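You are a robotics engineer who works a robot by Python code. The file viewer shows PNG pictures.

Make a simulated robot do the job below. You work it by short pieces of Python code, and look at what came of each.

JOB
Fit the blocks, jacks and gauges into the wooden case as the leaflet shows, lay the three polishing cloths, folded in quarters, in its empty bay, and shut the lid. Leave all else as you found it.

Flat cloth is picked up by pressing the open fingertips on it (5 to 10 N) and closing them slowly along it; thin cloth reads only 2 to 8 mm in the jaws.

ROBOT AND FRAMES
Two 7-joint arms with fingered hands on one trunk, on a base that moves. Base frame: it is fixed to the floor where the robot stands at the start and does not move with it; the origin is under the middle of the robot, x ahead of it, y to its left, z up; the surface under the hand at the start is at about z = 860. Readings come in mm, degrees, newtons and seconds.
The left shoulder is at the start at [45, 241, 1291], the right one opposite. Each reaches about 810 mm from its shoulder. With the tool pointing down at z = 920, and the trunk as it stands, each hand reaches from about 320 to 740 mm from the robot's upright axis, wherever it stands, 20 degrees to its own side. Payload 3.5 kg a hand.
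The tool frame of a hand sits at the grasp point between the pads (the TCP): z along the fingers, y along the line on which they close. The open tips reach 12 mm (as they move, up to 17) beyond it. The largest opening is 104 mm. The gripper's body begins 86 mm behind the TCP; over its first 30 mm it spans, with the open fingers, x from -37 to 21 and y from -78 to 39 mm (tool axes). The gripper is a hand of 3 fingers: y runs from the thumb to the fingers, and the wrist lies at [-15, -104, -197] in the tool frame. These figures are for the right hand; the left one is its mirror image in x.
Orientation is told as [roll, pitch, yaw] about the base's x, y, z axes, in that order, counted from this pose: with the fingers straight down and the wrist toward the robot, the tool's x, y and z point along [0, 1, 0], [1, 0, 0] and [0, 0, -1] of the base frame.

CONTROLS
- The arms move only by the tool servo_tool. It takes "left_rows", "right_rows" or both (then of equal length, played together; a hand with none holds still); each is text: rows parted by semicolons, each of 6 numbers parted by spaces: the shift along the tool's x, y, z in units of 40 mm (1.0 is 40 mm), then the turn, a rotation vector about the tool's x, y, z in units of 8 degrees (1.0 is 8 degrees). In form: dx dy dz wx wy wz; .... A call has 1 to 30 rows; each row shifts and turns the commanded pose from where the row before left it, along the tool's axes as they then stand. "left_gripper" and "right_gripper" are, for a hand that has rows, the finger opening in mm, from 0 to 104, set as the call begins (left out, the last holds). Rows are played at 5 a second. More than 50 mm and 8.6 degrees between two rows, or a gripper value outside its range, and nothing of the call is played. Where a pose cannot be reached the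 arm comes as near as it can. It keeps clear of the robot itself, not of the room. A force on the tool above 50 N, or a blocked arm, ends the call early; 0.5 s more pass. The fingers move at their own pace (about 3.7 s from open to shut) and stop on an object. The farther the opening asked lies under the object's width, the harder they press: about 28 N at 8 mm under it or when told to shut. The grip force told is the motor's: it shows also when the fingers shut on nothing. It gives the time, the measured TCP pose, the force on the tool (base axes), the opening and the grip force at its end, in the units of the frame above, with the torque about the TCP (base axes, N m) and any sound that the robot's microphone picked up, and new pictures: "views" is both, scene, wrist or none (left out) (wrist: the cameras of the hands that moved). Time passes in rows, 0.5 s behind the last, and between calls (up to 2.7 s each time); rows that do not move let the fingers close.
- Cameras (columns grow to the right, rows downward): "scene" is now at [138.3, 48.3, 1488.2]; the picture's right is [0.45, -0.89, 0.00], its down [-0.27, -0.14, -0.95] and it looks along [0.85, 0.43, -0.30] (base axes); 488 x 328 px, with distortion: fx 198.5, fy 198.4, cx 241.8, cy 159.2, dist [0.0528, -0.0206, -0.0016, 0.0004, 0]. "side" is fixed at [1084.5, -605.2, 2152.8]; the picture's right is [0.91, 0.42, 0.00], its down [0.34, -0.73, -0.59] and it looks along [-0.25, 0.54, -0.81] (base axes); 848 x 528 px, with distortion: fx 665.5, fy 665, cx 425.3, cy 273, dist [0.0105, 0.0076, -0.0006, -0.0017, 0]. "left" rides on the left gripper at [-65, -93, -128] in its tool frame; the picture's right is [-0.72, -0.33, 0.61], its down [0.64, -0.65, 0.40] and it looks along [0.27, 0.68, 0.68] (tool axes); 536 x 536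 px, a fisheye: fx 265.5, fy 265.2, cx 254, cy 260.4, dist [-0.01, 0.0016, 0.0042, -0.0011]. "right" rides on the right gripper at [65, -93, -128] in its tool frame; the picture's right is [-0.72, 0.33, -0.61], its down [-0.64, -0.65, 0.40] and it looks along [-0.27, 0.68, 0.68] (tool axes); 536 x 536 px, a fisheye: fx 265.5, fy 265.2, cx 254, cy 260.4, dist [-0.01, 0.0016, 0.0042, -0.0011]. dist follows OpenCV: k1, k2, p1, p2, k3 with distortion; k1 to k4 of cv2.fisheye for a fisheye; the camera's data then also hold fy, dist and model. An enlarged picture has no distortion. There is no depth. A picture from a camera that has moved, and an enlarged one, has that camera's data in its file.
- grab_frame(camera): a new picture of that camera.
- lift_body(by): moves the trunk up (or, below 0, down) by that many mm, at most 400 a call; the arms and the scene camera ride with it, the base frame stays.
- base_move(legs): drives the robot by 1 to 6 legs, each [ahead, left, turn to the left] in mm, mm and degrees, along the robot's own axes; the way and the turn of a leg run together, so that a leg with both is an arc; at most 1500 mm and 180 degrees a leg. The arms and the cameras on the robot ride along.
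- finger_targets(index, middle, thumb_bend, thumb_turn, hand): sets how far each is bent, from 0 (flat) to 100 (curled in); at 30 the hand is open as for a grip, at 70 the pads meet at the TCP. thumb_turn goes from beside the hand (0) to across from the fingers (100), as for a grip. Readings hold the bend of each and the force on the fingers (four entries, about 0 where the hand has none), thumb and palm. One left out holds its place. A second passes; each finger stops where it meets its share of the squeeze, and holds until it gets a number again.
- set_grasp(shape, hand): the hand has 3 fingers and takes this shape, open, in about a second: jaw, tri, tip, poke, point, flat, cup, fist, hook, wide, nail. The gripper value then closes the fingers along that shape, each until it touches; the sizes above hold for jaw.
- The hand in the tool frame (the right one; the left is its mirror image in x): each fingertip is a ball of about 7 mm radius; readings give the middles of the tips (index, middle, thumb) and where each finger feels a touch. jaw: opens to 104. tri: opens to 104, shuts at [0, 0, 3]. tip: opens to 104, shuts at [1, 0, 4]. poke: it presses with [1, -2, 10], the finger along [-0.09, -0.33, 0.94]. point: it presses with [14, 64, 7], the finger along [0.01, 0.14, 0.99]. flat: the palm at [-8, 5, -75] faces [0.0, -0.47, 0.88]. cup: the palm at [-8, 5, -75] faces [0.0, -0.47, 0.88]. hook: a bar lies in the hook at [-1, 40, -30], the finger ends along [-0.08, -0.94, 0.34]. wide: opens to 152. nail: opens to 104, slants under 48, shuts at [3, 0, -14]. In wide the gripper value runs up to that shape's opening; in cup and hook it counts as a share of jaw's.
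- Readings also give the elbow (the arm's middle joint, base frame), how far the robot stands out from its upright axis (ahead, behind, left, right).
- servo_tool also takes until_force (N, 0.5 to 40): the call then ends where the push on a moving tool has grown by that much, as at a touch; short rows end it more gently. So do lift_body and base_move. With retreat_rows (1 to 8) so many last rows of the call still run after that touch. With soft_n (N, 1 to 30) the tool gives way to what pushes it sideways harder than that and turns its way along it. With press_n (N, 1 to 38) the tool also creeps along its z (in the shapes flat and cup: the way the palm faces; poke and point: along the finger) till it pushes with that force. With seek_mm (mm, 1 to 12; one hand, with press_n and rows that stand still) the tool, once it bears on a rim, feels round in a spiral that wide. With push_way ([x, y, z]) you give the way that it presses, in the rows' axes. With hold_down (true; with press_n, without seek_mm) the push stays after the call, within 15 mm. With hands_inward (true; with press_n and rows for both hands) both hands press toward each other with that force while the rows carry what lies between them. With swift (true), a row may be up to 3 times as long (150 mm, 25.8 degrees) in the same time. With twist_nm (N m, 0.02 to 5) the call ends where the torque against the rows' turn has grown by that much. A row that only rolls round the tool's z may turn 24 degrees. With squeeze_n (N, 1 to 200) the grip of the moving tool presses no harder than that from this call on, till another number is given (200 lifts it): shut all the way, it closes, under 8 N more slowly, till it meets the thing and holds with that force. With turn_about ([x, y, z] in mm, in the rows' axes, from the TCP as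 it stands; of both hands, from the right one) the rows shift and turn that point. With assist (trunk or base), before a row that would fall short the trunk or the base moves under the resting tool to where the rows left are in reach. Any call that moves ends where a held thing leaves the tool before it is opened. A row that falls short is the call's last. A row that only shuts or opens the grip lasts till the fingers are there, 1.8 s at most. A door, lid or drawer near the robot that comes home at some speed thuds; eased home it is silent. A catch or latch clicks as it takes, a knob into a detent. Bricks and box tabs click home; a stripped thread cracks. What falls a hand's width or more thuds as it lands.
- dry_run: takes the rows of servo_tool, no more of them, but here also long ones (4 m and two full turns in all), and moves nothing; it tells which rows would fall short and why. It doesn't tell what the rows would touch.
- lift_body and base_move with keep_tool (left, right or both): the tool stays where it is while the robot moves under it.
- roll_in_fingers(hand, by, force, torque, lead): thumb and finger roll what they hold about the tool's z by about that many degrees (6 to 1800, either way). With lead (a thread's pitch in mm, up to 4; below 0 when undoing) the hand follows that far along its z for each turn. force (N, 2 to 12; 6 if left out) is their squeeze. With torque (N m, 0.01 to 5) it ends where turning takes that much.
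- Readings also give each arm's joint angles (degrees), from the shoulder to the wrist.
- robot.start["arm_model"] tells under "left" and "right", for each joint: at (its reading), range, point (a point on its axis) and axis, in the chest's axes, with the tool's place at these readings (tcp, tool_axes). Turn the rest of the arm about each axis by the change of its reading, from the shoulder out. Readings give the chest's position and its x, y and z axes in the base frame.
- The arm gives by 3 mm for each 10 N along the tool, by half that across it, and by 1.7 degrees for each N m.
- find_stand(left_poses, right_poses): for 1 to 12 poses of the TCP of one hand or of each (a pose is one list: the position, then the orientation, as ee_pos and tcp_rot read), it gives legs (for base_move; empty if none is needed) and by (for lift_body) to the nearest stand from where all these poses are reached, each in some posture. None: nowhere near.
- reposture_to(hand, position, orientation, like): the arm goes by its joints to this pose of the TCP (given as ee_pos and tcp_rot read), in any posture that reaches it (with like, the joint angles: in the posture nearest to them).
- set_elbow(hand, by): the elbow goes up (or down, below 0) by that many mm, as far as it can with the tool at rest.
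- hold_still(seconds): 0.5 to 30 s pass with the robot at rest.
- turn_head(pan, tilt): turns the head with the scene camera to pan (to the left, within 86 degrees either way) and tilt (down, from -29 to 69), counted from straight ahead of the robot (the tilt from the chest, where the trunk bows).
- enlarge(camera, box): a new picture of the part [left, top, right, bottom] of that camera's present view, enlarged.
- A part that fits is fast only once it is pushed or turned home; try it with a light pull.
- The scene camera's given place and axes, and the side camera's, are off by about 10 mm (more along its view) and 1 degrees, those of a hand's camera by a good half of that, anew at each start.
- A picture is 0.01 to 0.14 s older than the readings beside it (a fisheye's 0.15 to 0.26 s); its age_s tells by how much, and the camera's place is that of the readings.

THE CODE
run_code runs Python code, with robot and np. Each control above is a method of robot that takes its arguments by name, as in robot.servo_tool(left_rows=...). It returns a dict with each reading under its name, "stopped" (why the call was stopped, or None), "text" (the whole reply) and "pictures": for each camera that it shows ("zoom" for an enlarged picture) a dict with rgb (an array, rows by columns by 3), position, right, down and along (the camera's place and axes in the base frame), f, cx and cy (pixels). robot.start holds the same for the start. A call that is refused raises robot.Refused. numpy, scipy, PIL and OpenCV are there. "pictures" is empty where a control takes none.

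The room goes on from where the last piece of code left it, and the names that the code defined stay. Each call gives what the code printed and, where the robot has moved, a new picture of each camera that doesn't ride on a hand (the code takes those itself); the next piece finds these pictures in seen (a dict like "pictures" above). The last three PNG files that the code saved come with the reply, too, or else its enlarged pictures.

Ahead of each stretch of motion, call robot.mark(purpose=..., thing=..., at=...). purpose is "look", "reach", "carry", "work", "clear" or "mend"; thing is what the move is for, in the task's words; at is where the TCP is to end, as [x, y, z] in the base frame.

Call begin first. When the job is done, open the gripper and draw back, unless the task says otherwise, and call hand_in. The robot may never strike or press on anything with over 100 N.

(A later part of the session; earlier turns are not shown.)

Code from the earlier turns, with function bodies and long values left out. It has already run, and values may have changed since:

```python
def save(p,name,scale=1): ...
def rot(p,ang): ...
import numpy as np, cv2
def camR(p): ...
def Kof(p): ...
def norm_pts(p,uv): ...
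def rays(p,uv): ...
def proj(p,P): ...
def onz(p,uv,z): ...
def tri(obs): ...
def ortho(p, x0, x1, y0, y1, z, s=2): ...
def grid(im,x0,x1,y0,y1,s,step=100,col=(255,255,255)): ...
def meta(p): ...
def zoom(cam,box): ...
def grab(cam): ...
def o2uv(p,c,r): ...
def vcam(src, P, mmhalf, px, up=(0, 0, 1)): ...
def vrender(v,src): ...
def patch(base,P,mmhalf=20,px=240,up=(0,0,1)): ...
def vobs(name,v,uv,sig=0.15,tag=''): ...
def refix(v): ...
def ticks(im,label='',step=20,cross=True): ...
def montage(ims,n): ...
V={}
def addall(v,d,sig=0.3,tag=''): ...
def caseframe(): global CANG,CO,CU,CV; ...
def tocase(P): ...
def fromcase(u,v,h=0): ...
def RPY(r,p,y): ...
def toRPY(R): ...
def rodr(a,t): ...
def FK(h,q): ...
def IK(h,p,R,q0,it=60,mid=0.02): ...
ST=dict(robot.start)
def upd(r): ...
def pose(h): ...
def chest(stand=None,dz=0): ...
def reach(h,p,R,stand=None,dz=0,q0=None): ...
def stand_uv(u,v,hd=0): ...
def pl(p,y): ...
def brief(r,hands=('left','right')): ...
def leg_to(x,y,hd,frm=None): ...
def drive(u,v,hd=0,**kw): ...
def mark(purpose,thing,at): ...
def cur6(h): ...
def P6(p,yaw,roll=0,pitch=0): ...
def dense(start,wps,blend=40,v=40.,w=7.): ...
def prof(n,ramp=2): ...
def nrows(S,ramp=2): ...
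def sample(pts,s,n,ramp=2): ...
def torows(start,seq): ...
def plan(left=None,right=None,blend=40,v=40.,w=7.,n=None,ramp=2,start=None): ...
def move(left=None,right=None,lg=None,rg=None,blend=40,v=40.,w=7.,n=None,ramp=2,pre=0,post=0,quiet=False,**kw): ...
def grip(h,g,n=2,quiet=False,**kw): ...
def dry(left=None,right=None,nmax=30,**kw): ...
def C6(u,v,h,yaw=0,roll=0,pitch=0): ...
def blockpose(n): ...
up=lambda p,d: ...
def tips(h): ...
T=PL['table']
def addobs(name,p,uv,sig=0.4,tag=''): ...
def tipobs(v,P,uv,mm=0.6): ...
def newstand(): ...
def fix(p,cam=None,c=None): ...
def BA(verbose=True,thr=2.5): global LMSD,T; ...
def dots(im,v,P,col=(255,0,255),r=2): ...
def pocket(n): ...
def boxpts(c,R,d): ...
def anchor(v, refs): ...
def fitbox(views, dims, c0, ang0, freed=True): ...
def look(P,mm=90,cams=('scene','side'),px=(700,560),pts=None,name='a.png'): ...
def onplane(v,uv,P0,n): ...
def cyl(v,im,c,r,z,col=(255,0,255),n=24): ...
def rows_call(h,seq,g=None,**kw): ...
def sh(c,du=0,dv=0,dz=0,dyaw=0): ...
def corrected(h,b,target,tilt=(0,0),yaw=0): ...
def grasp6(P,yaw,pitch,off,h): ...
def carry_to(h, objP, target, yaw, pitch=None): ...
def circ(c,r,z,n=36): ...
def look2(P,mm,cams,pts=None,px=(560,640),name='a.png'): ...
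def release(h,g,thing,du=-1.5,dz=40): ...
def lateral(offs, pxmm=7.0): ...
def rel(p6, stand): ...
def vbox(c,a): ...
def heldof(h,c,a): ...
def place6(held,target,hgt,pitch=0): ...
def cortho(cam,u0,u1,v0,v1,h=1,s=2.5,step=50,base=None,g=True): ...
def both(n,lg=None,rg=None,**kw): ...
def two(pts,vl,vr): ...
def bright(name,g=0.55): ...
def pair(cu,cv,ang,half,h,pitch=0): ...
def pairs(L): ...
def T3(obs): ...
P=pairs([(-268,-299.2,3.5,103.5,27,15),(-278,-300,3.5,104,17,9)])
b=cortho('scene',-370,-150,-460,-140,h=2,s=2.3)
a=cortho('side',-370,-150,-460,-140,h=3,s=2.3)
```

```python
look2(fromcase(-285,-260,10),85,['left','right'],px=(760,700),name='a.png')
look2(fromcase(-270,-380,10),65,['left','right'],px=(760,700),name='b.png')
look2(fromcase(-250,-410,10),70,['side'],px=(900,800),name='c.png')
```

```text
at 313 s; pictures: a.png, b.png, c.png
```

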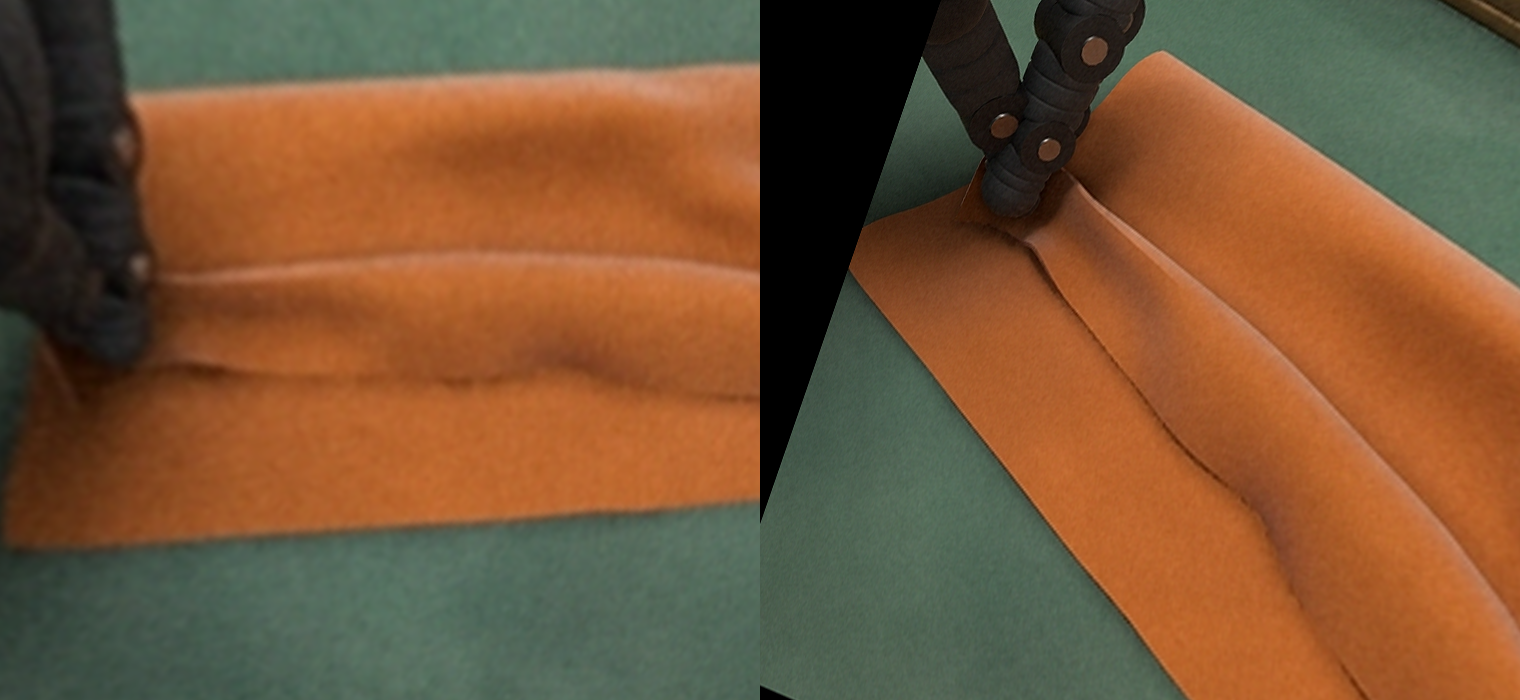

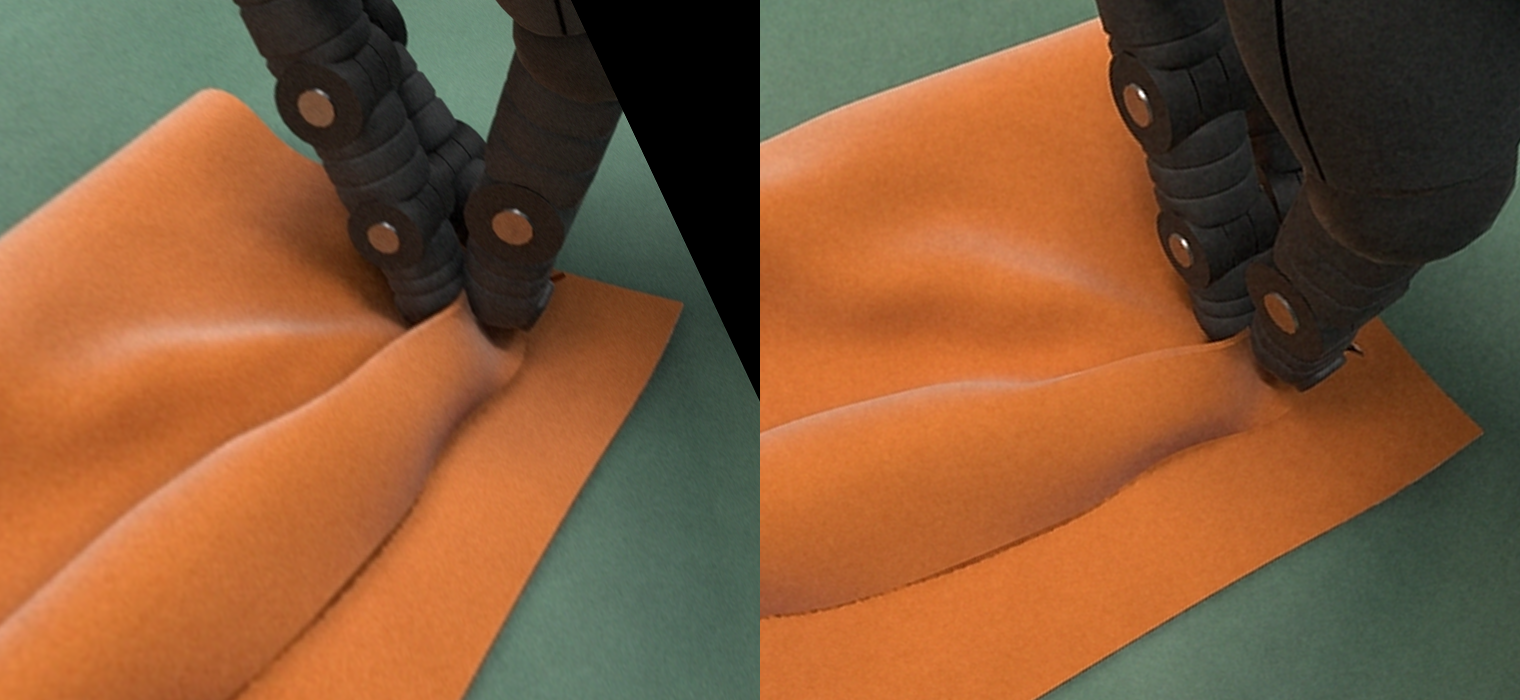

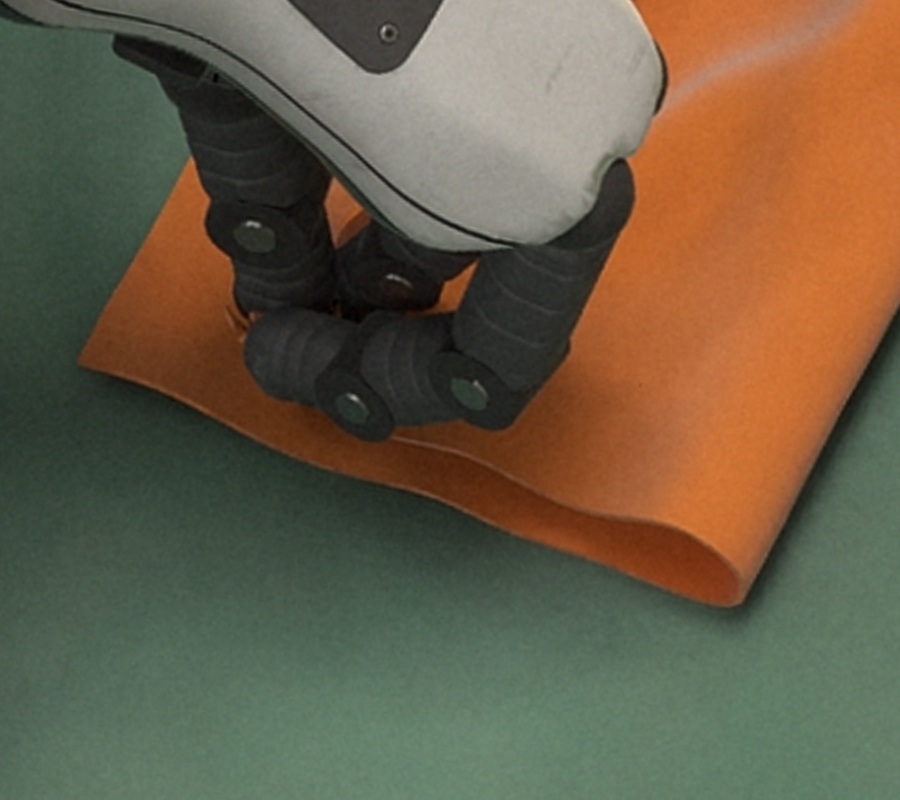

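```python
mark('clear','orange cloth',cur6('left')[:3])
both(6,36,36)
look2(fromcase(-285,-260,10),85,['left','right'],px=(760,700),name='a.png')
b=cortho('scene',-370,-150,-460,-140,h=2,s=2.3); a=cortho('side',-370,-150,-460,-140,h=3,s=2.3)
save(np.hstack([a,b]),'b.png')
```

```text
t=315.2 stopped=None base=[157.0, 81.8, 9.1]
 left pos [533.3, 238.7, 879.0] uvh [-283.7 -197.    18.1] rot [0.1, 9.1, 12.5] F [0.0, 1.1, 1.2] T [-0.16, -0.12, -0.06] gap 36.2 grip 0.0 elbow [425.0, 509.0, 1147.0] q [88.4, 32.9, -104.0, 127.9, 44.7, -86.3, 104.1]
 right pos [577.3, 35.8, 877.7] uvh [-271.8 -404.3   16.8] rot [-0.2, 9.4, 12.3] F [0.1, 0.7, 0.3] T [-0.1, 0.01, -0.02] gap 36.5 grip 0.0 elbow [536.0, -267.0, 1143.0] q [86.9, 37.8, -101.9, 127.2, -136.1, 81.3, -87.0]
  left_mean force: [-0.01, 1.09, 0.2]
  right_mean force: [-0.14, 0.74, 0.68]
  left joints allow a turn about the tool's z of: [60.0, -80.0]
  right joints allow a turn about the tool's z of: [290.0, -60.0]
  ff [0.1, 0.0, 0.0, 0.0, 0.1, 0.0] [0.0, 0.0, 0.1, 0.0, 0.0, 0.0]
at 315 s; pictures: scene, side, a.png, b.png
```

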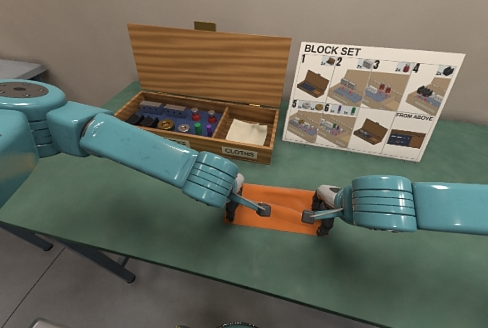

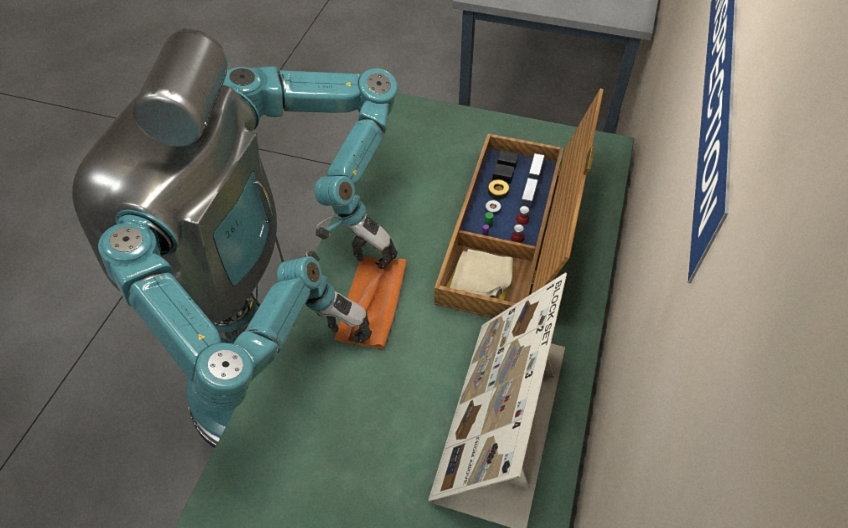

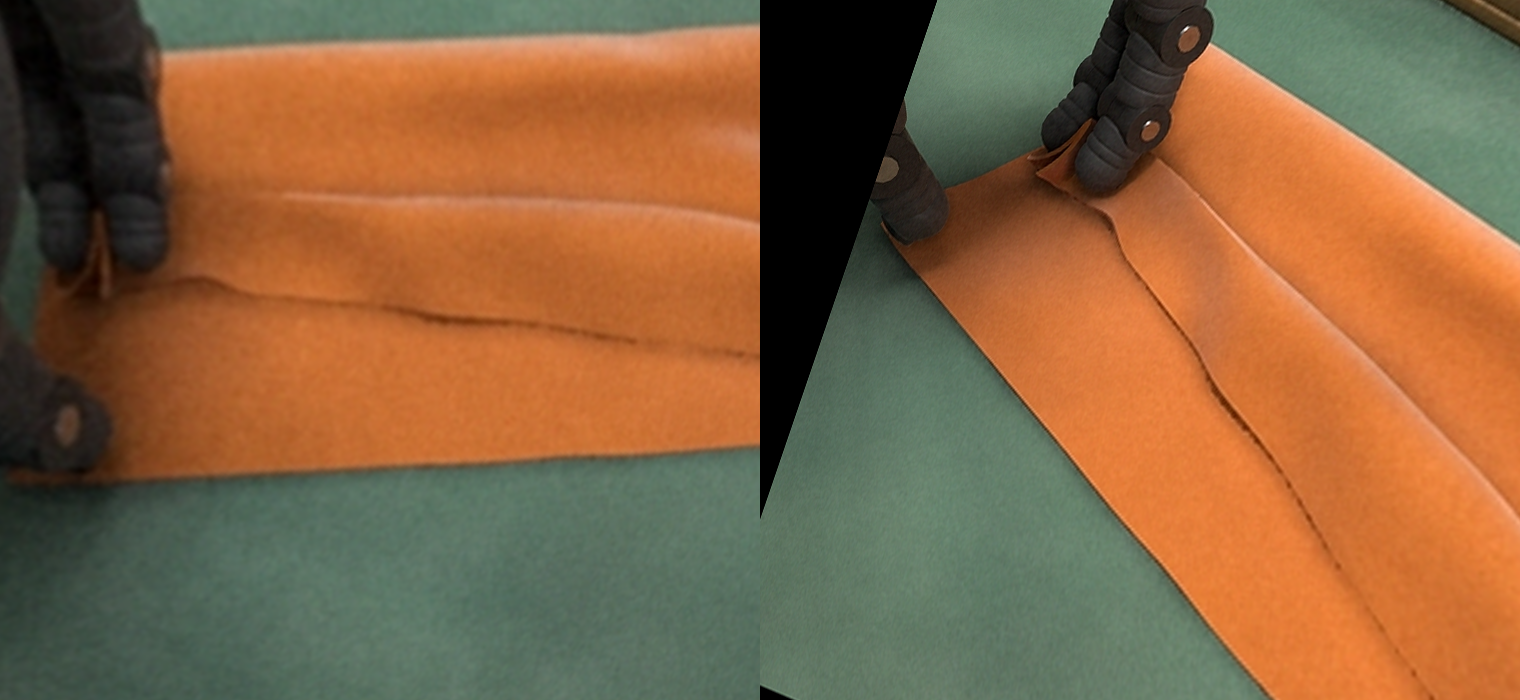

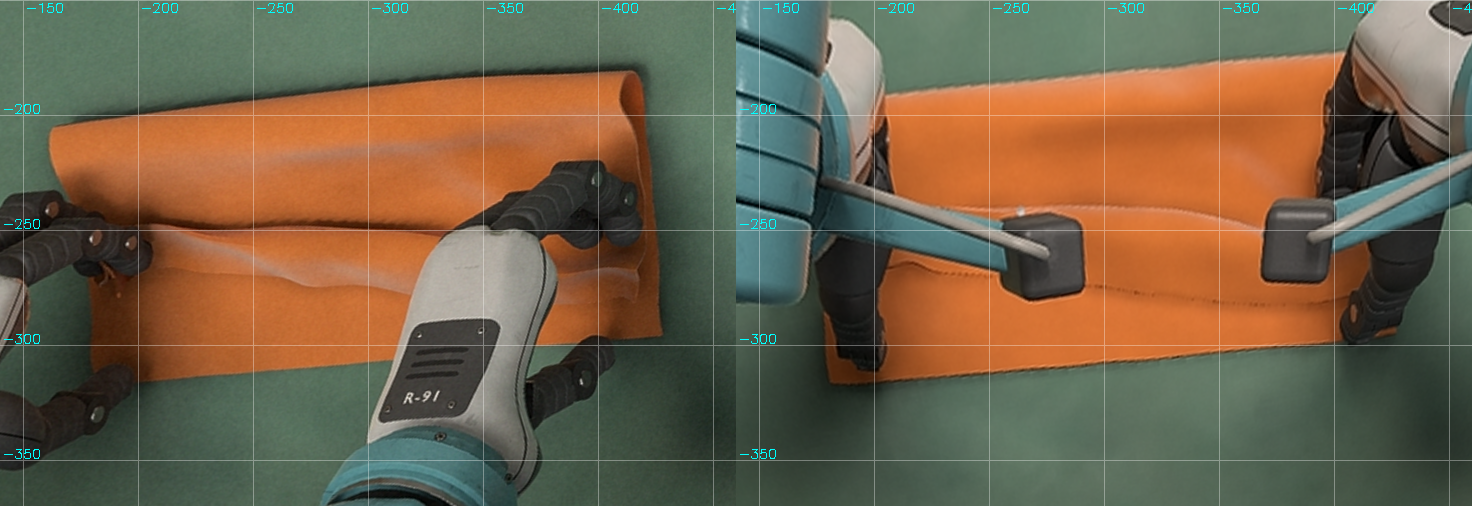

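```python
look2(fromcase(-268,-192,12),40,['left','right','side'],px=(520,620),name='a.png')
look2(fromcase(-268,-400,8),50,['left','right','side'],px=(520,620),name='b.png')
print([tocase(t) for t in tips('left')],[tocase(t) for t in tips('right')], ST['left_bend'], ST['left_fingertips'])
```

```text
[array([-259.2, -201.8,   10.3]), array([-259.7, -185.4,   10.1]), array([-309.4, -199.4,   19.3])] [array([-248.3, -396.3,    9.3]), array([-247.5, -412.9,    8.3]), array([-298.4, -405.8,   18.4])] [56.0, 56.0, 55.0, 100.0] [[-6.3, 25.1, 3.9], [10.1, 25.6, 4.1], [-0.8, -25.7, 2.9]]
at 315 s; pictures: a.png, b.png
```

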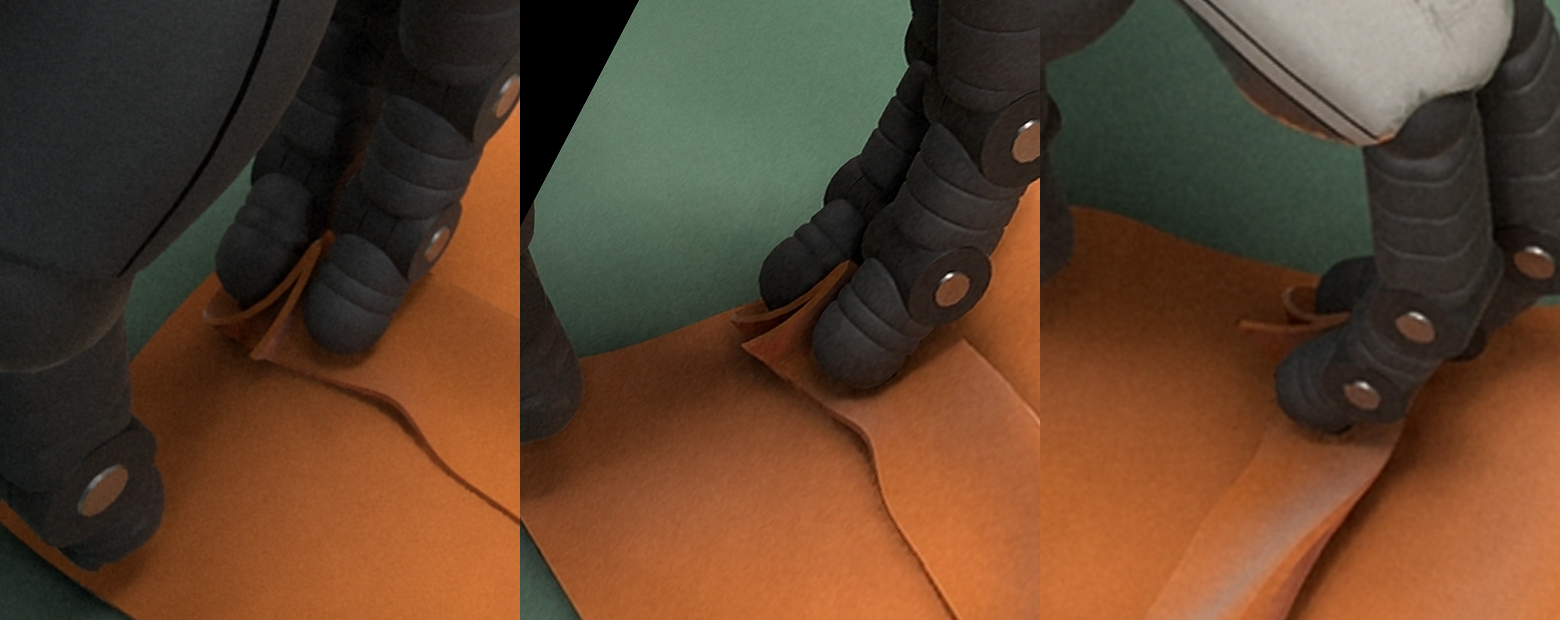

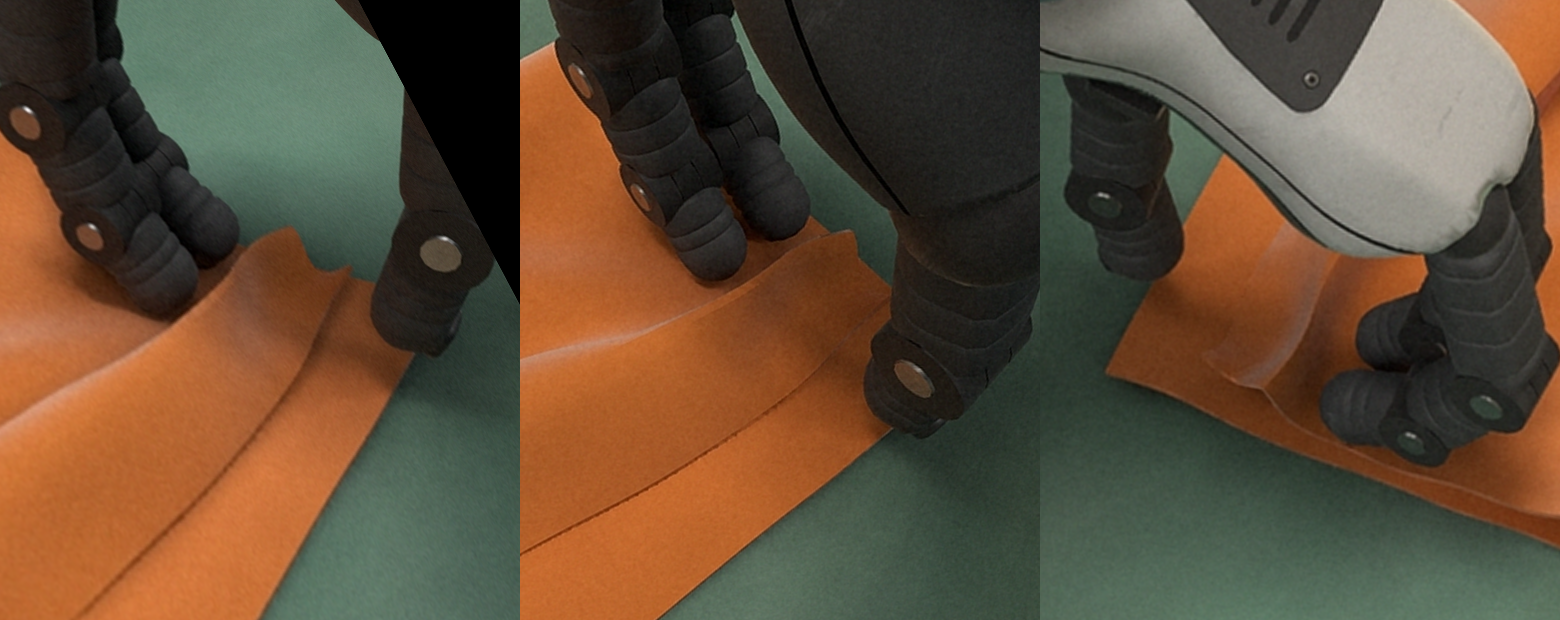

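```python
c=cur6('left')
mark('mend','orange cloth',sh(c,-38,5,8)[:3])
move(left=[sh(c,-6,1,10),sh(c,-38,5,12)],v=9,blend=5)
look2(fromcase(-295,-192,12),50,['left','right','side'],px=(520,620),name='a.png')
b=cortho('scene',-370,-150,-460,-140,h=2,s=2.3); a=cortho('side',-370,-150,-460,-140,h=3,s=2.3)
save(np.hstack([a,b]),'b.png')
look2(fromcase(-285,-260,10),85,['left','right'],px=(760,700),name='c.png')
```

```text
rows 8 t=317.2 stopped=None base=[157.0, 81.8, 9.1]
 left pos [494.3, 237.9, 890.2] uvh [-322.3 -191.7   29.3] rot [0.1, 9.2, 12.5] F [-0.5, 0.5, -0.2] T [-0.06, -0.1, -0.03] gap 37.8 grip 0.0 elbow [423.0, 513.0, 1149.0] q [88.9, 33.6, -104.6, 136.5, 44.5, -91.6, 109.9]
  left joints allow a turn about the tool's z of: [70.0, -70.0]
at 317 s; pictures: scene, side, a.png, b.png, c.png
```

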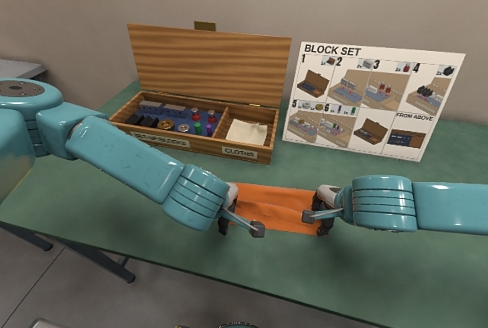

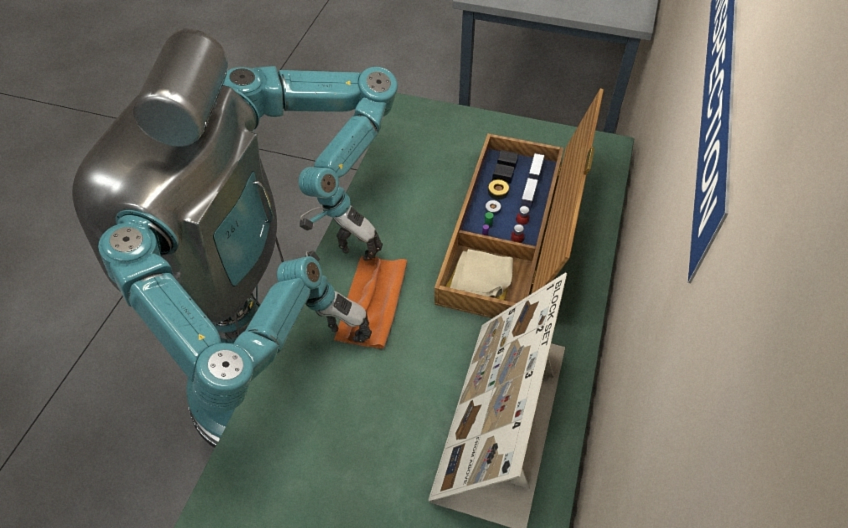

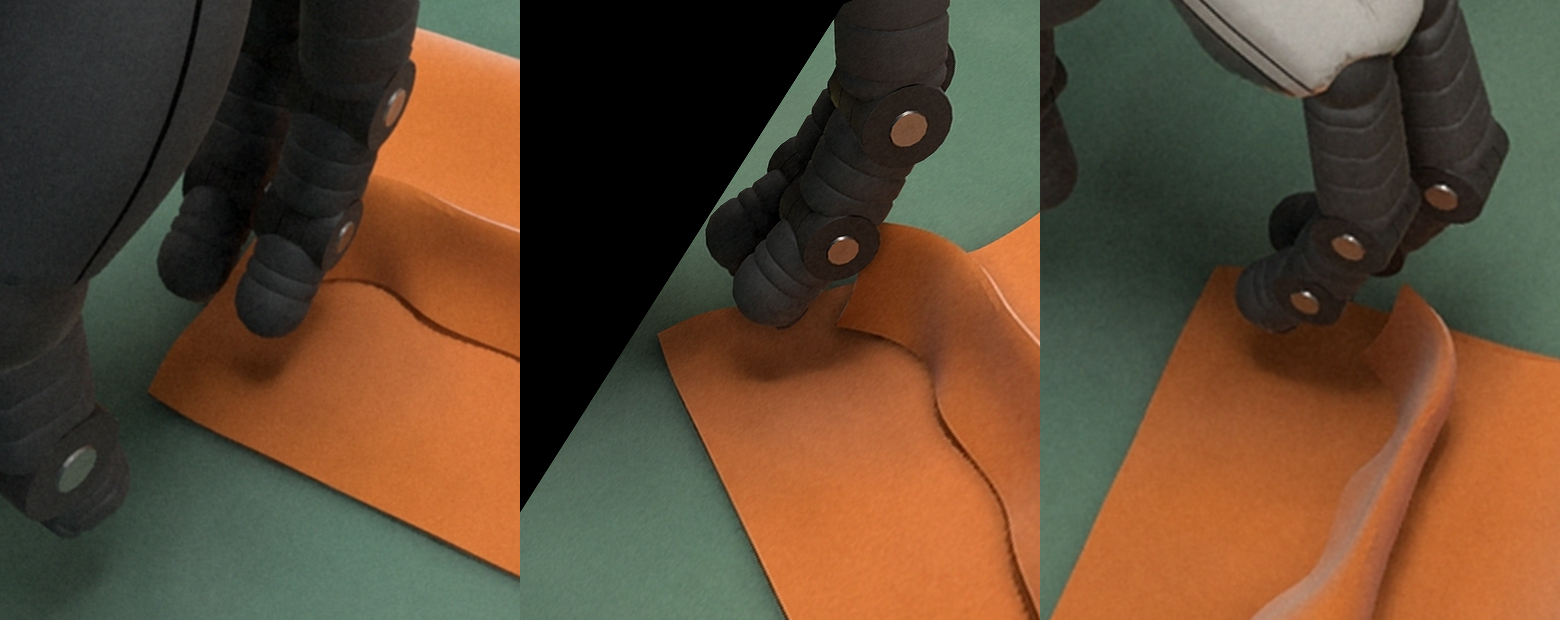

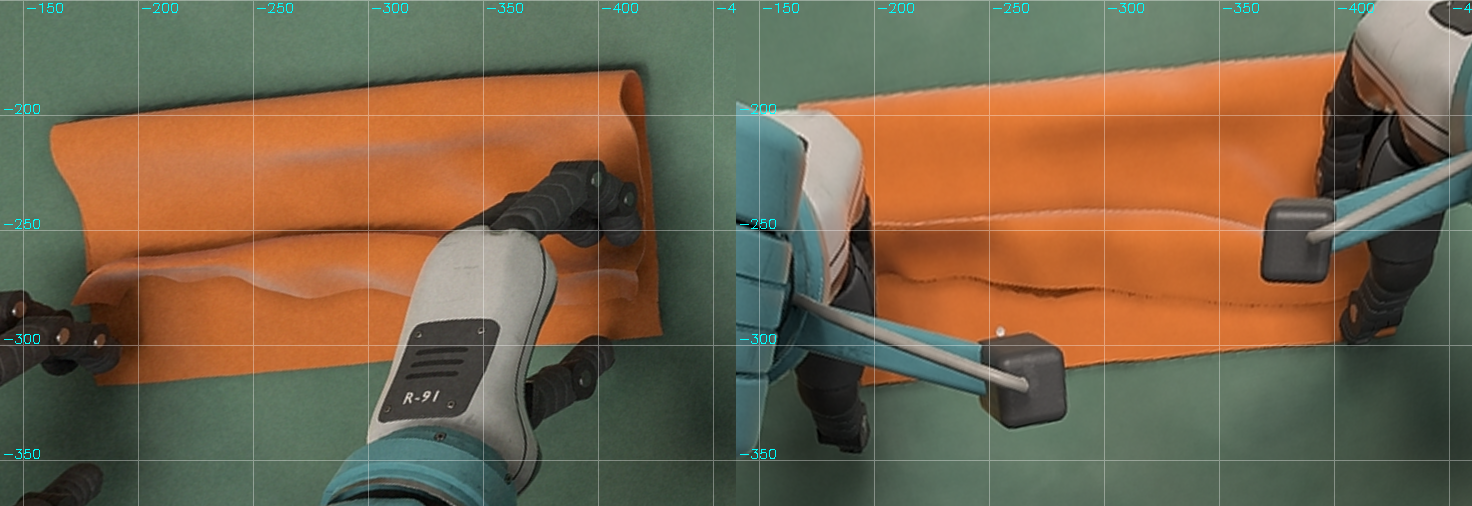

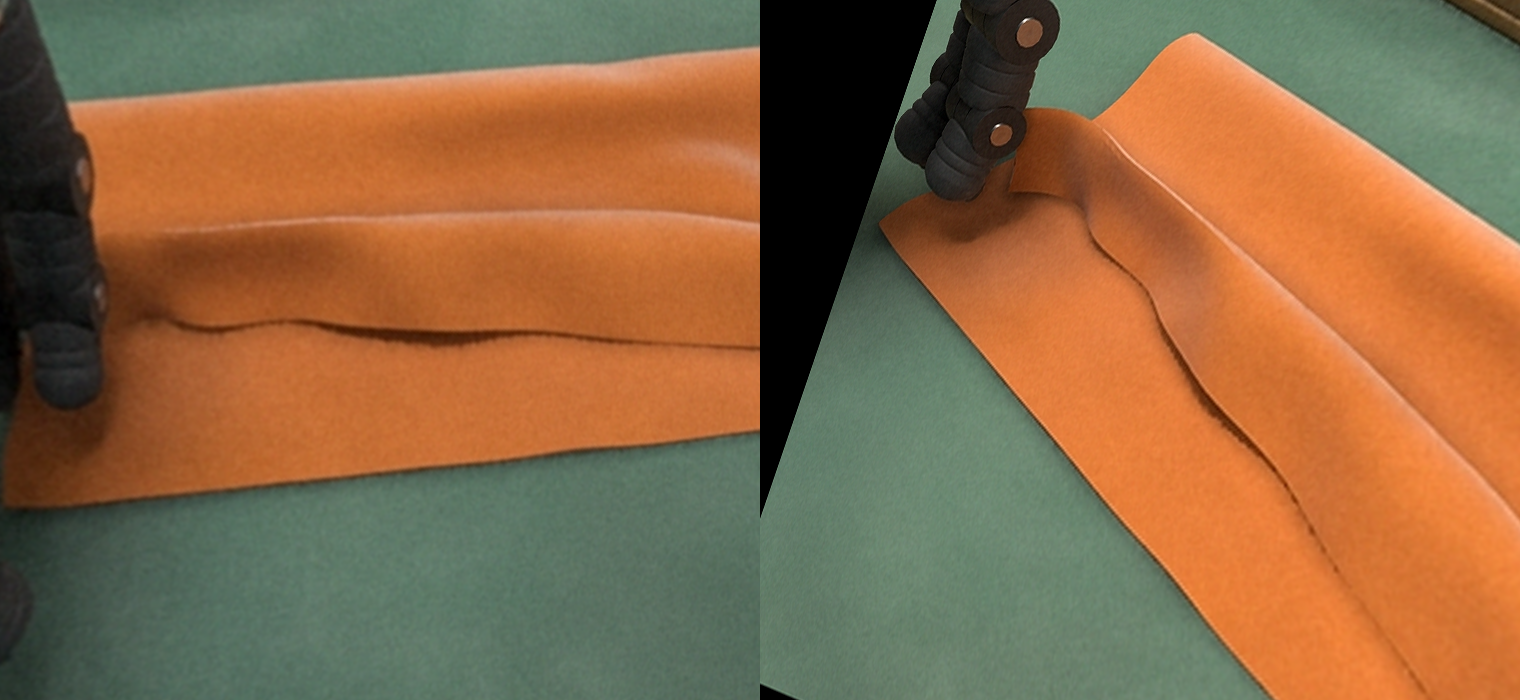

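```python
gl,gr=pair(-200,-294,5.5,100,15.5,0)
cl,cr=cur6('left'),cur6('right')
wl=[sh(cl,8,0,22),up(gl,34),gl]; wr=[sh(cr,2,0,32),up(gr,34),gr]
dry(left=wl,right=wr,nmax=25)
mark('mend','orange cloth',gl[:3])
move(left=wl,right=wr,lg=30,rg=30,v=18,blend=18)
b=cortho('scene',-370,-130,-460,-140,h=2,s=2.3); a=cortho('side',-370,-130,-460,-140,h=3,s=2.3)
save(np.hstack([a,b]),'b.png')
look2(fromcase(-210,-195,8),50,['left','right','side'],px=(520,520),name='a.png')
look2(fromcase(-190,-394,8),50,['left','right','side'],px=(520,520),name='c.png')
```

```text
left waypoints at rows [4, 19, 26]
right waypoints at rows [5, 18, 26]
every row is in reach
left fingertips at the last pose, as now bent (base frame): [[632.0, 253.0, 873.0], [629.0, 270.0, 873.0], [582.0, 245.0, 874.0]]
right fingertips at the last pose, as now bent (base frame): [[679.0, 71.0, 872.0], [683.0, 55.0, 872.0], [631.0, 53.0, 873.0]]
rows 11 t=319.9 stopped=None base=[157.0, 81.8, 9.1]
 left pos [606.8, 252.5, 876.5] uvh [-208.9 -194.8   15.6] rot [0.1, 0.0, 14.1] F [-0.3, 0.1, -0.1] T [-0.01, -0.07, 0.0] gap 30.5 grip 0.1 elbow [431.0, 502.0, 1148.0] q [89.2, 31.0, -105.6, 117.9, 36.5, -81.8, 102.2]
 right pos [655.8, 59.0, 876.6] uvh [-190.6 -393.5   15.7] rot [0.2, -0.2, 14.4] F [-1.0, 1.0, 0.4] T [-0.16, -0.09, -0.09] gap 28.5 grip 0.0 elbow [542.0, -253.0, 1142.0] q [87.1, 35.0, -102.5, 115.6, -144.4, 72.6, -91.6]
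  left joints allow a turn about the tool's z of: [60.0, -90.0]
  right joints allow a turn about the tool's z of: [300.0, -50.0]
at 320 s; pictures: scene, side, b.png, a.png, c.png
```

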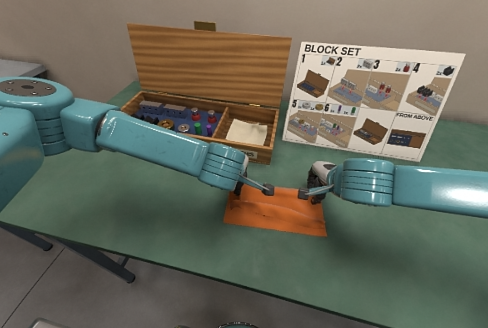

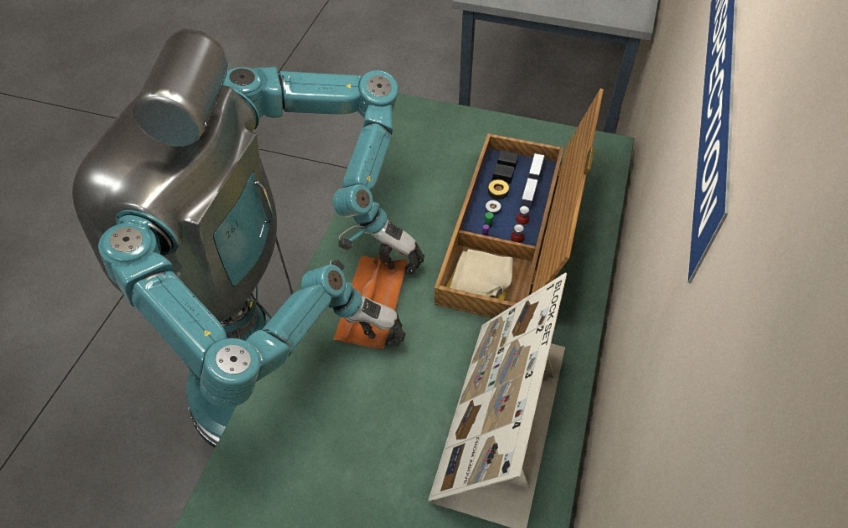

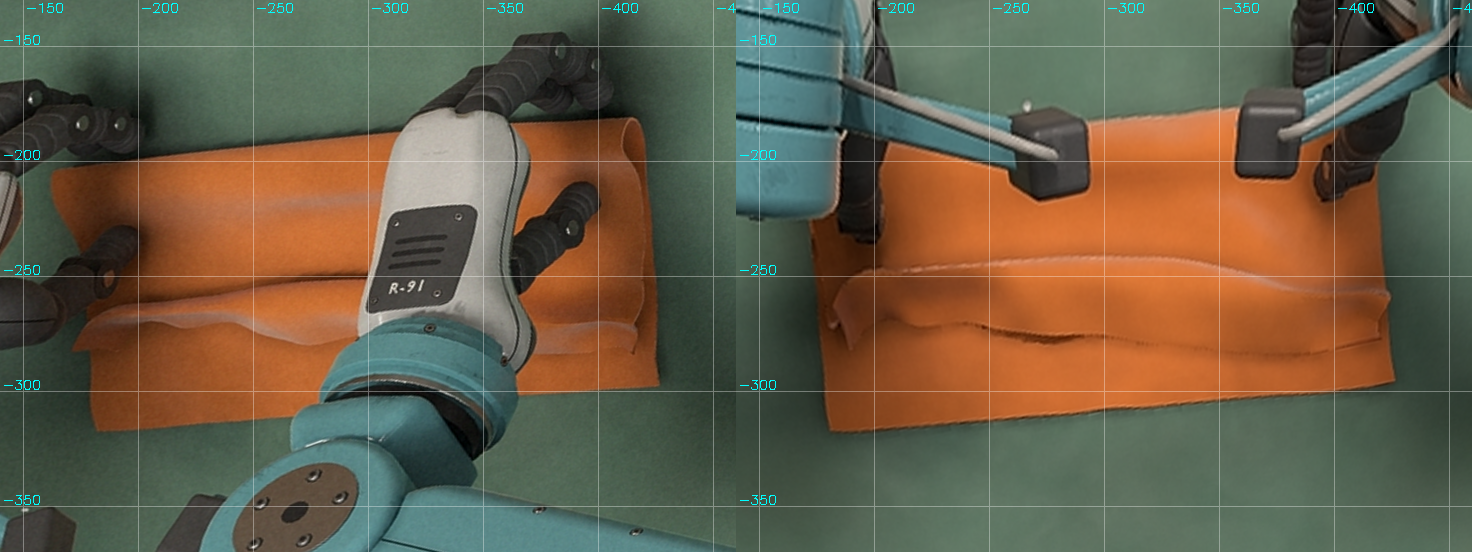

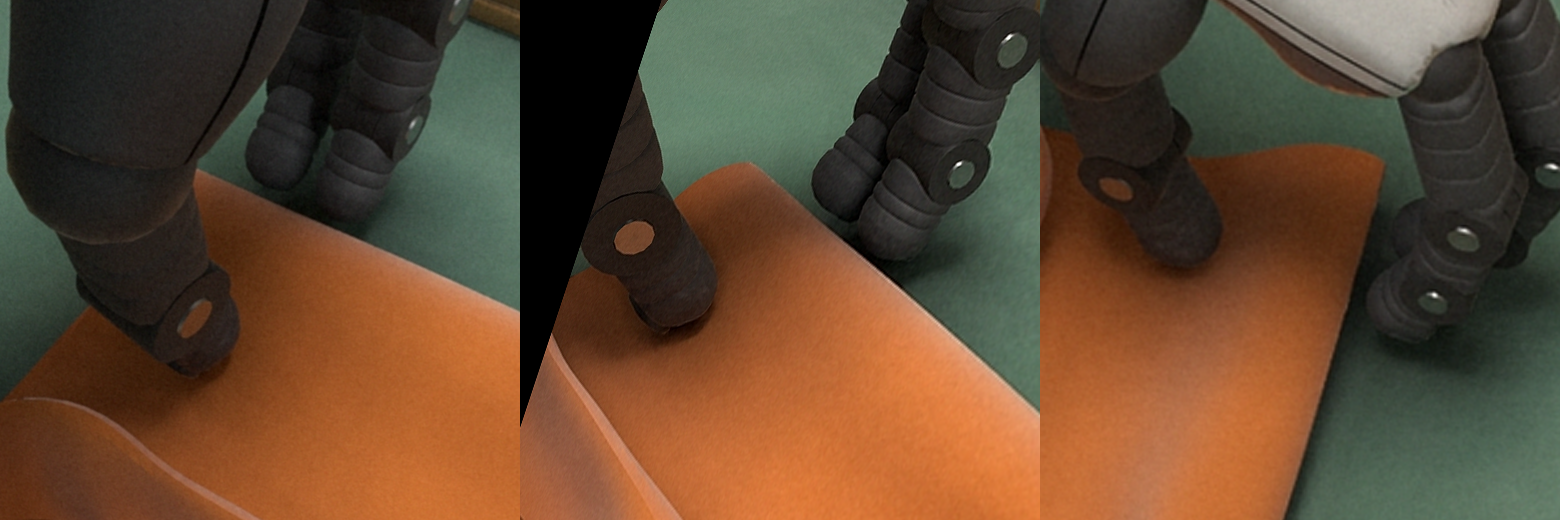

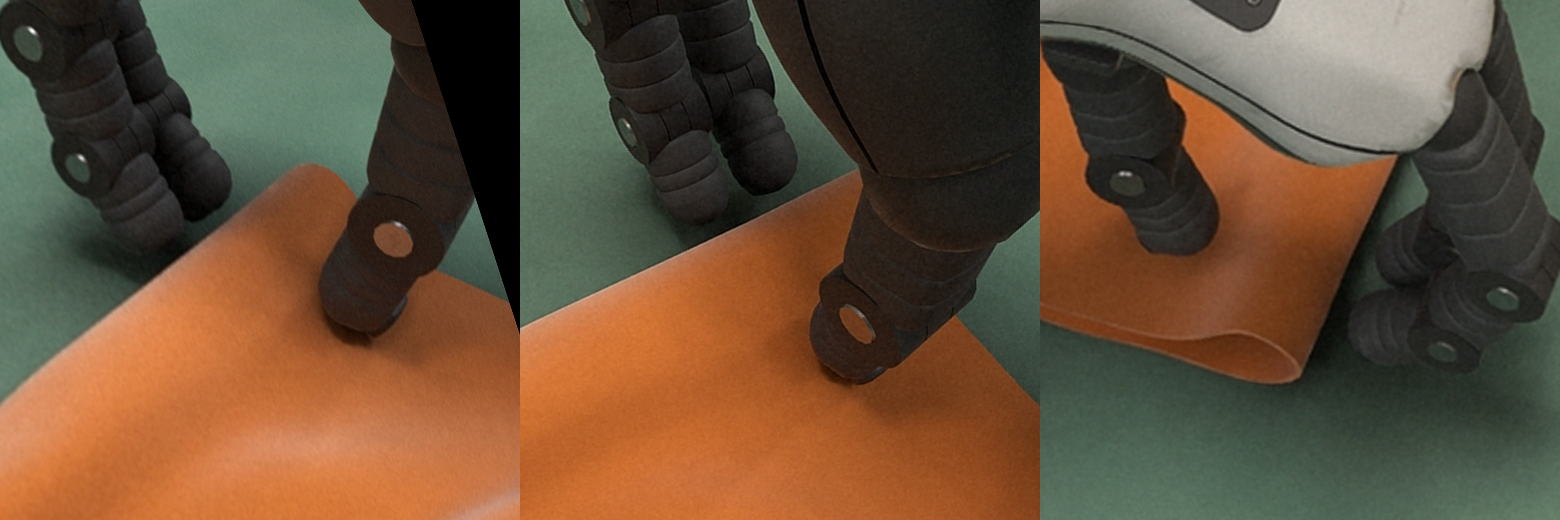

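```python
mark('mend','orange cloth',gl[:3])
both(3,30,30,press_n=6)
both(8,0,0,press_n=6)
look2(fromcase(-210,-195,8),50,['left','right','side'],px=(520,520),name='a.png')
look2(fromcase(-190,-394,8),50,['left','right','side'],px=(520,520),name='c.png')
print(ST['left_fingertips'],ST['right_fingertips'])
```

```text
t=320.9 stopped=None base=[157.0, 81.8, 9.1]
 left pos [606.5, 251.9, 872.7] uvh [-209.3 -195.3   11.8] rot [-0.1, 0.0, 14.2] F [-1.4, 0.7, 8.3] T [-0.1, 0.05, -0.05] gap 30.8 grip 0.1 elbow [431.1, 501.0, 1144.9] q [88.5, 30.9, -105.7, 117.4, 35.9, -81.5, 102.3]
 right pos [655.8, 59.7, 873.0] uvh [-190.5 -392.9   12.1] rot [0.3, -0.2, 14.5] F [-0.5, 0.4, 7.6] T [-0.2, 0.2, -0.03] gap 28.8 grip 0.0 elbow [542.0, -252.0, 1140.0] q [86.6, 34.8, -102.6, 114.9, -144.8, 72.1, -91.6]
  left_mean force: [-0.86, 0.66, 3.08]
  right_mean force: [-0.4, 0.85, 3.42]
  left joints allow a turn about the tool's z of: [60.0, -90.0]
  right joints allow a turn about the tool's z of: [300.0, -50.0]
  ff [0.1, 0.1, 0.1, 0.0, 0.1, 0.0] [0.1, 0.0, 0.0, 0.0, 0.0, 0.0]
t=324.3 stopped=None base=[157.0, 81.8, 9.1]
 left pos [607.2, 251.9, 874.0] uvh [-208.6 -195.4   13.1] rot [-0.2, -0.2, 14.1] F [-0.3, -1.1, 6.0] T [-0.07, -0.09, 0.0] gap 0.0 grip 27.9 elbow [431.0, 502.0, 1146.0] q [88.6, 31.0, -105.5, 117.5, 35.8, -81.5, 102.2]
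 right pos [655.7, 60.4, 873.9] uvh [-190.5 -392.1   13. ] rot [0.3, -0.4, 14.5] F [-0.9, 1.8, 5.6] T [-0.1, 0.04, -0.04] gap 0.0 grip 28.1 elbow [542.0, -252.0, 1140.0] q [86.7, 34.8, -102.6, 115.2, -145.0, 72.3, -91.4]
  left_mean force: [-0.35, -1.1, 5.77]
  right_mean force: [-0.81, 1.83, 5.77]
  left joints allow a turn about the tool's z of: [60.0, -90.0]
  right joints allow a turn about the tool's z of: [300.0, -50.0]
  ff [0.0, 0.0, 0.0, 0.0, 0.0, 0.0] [0.1, 0.1, 0.0, 0.0, 0.0, 0.0]
[[-6.6, 2.3, 3.9], [12.2, -0.2, 3.1], [0.5, -10.0, 3.3]] [[6.1, 3.7, 4.1], [-7.5, 4.2, 4.4], [0.4, -7.8, 4.5]]
at 325 s; pictures: scene, side, a.png, c.png
```

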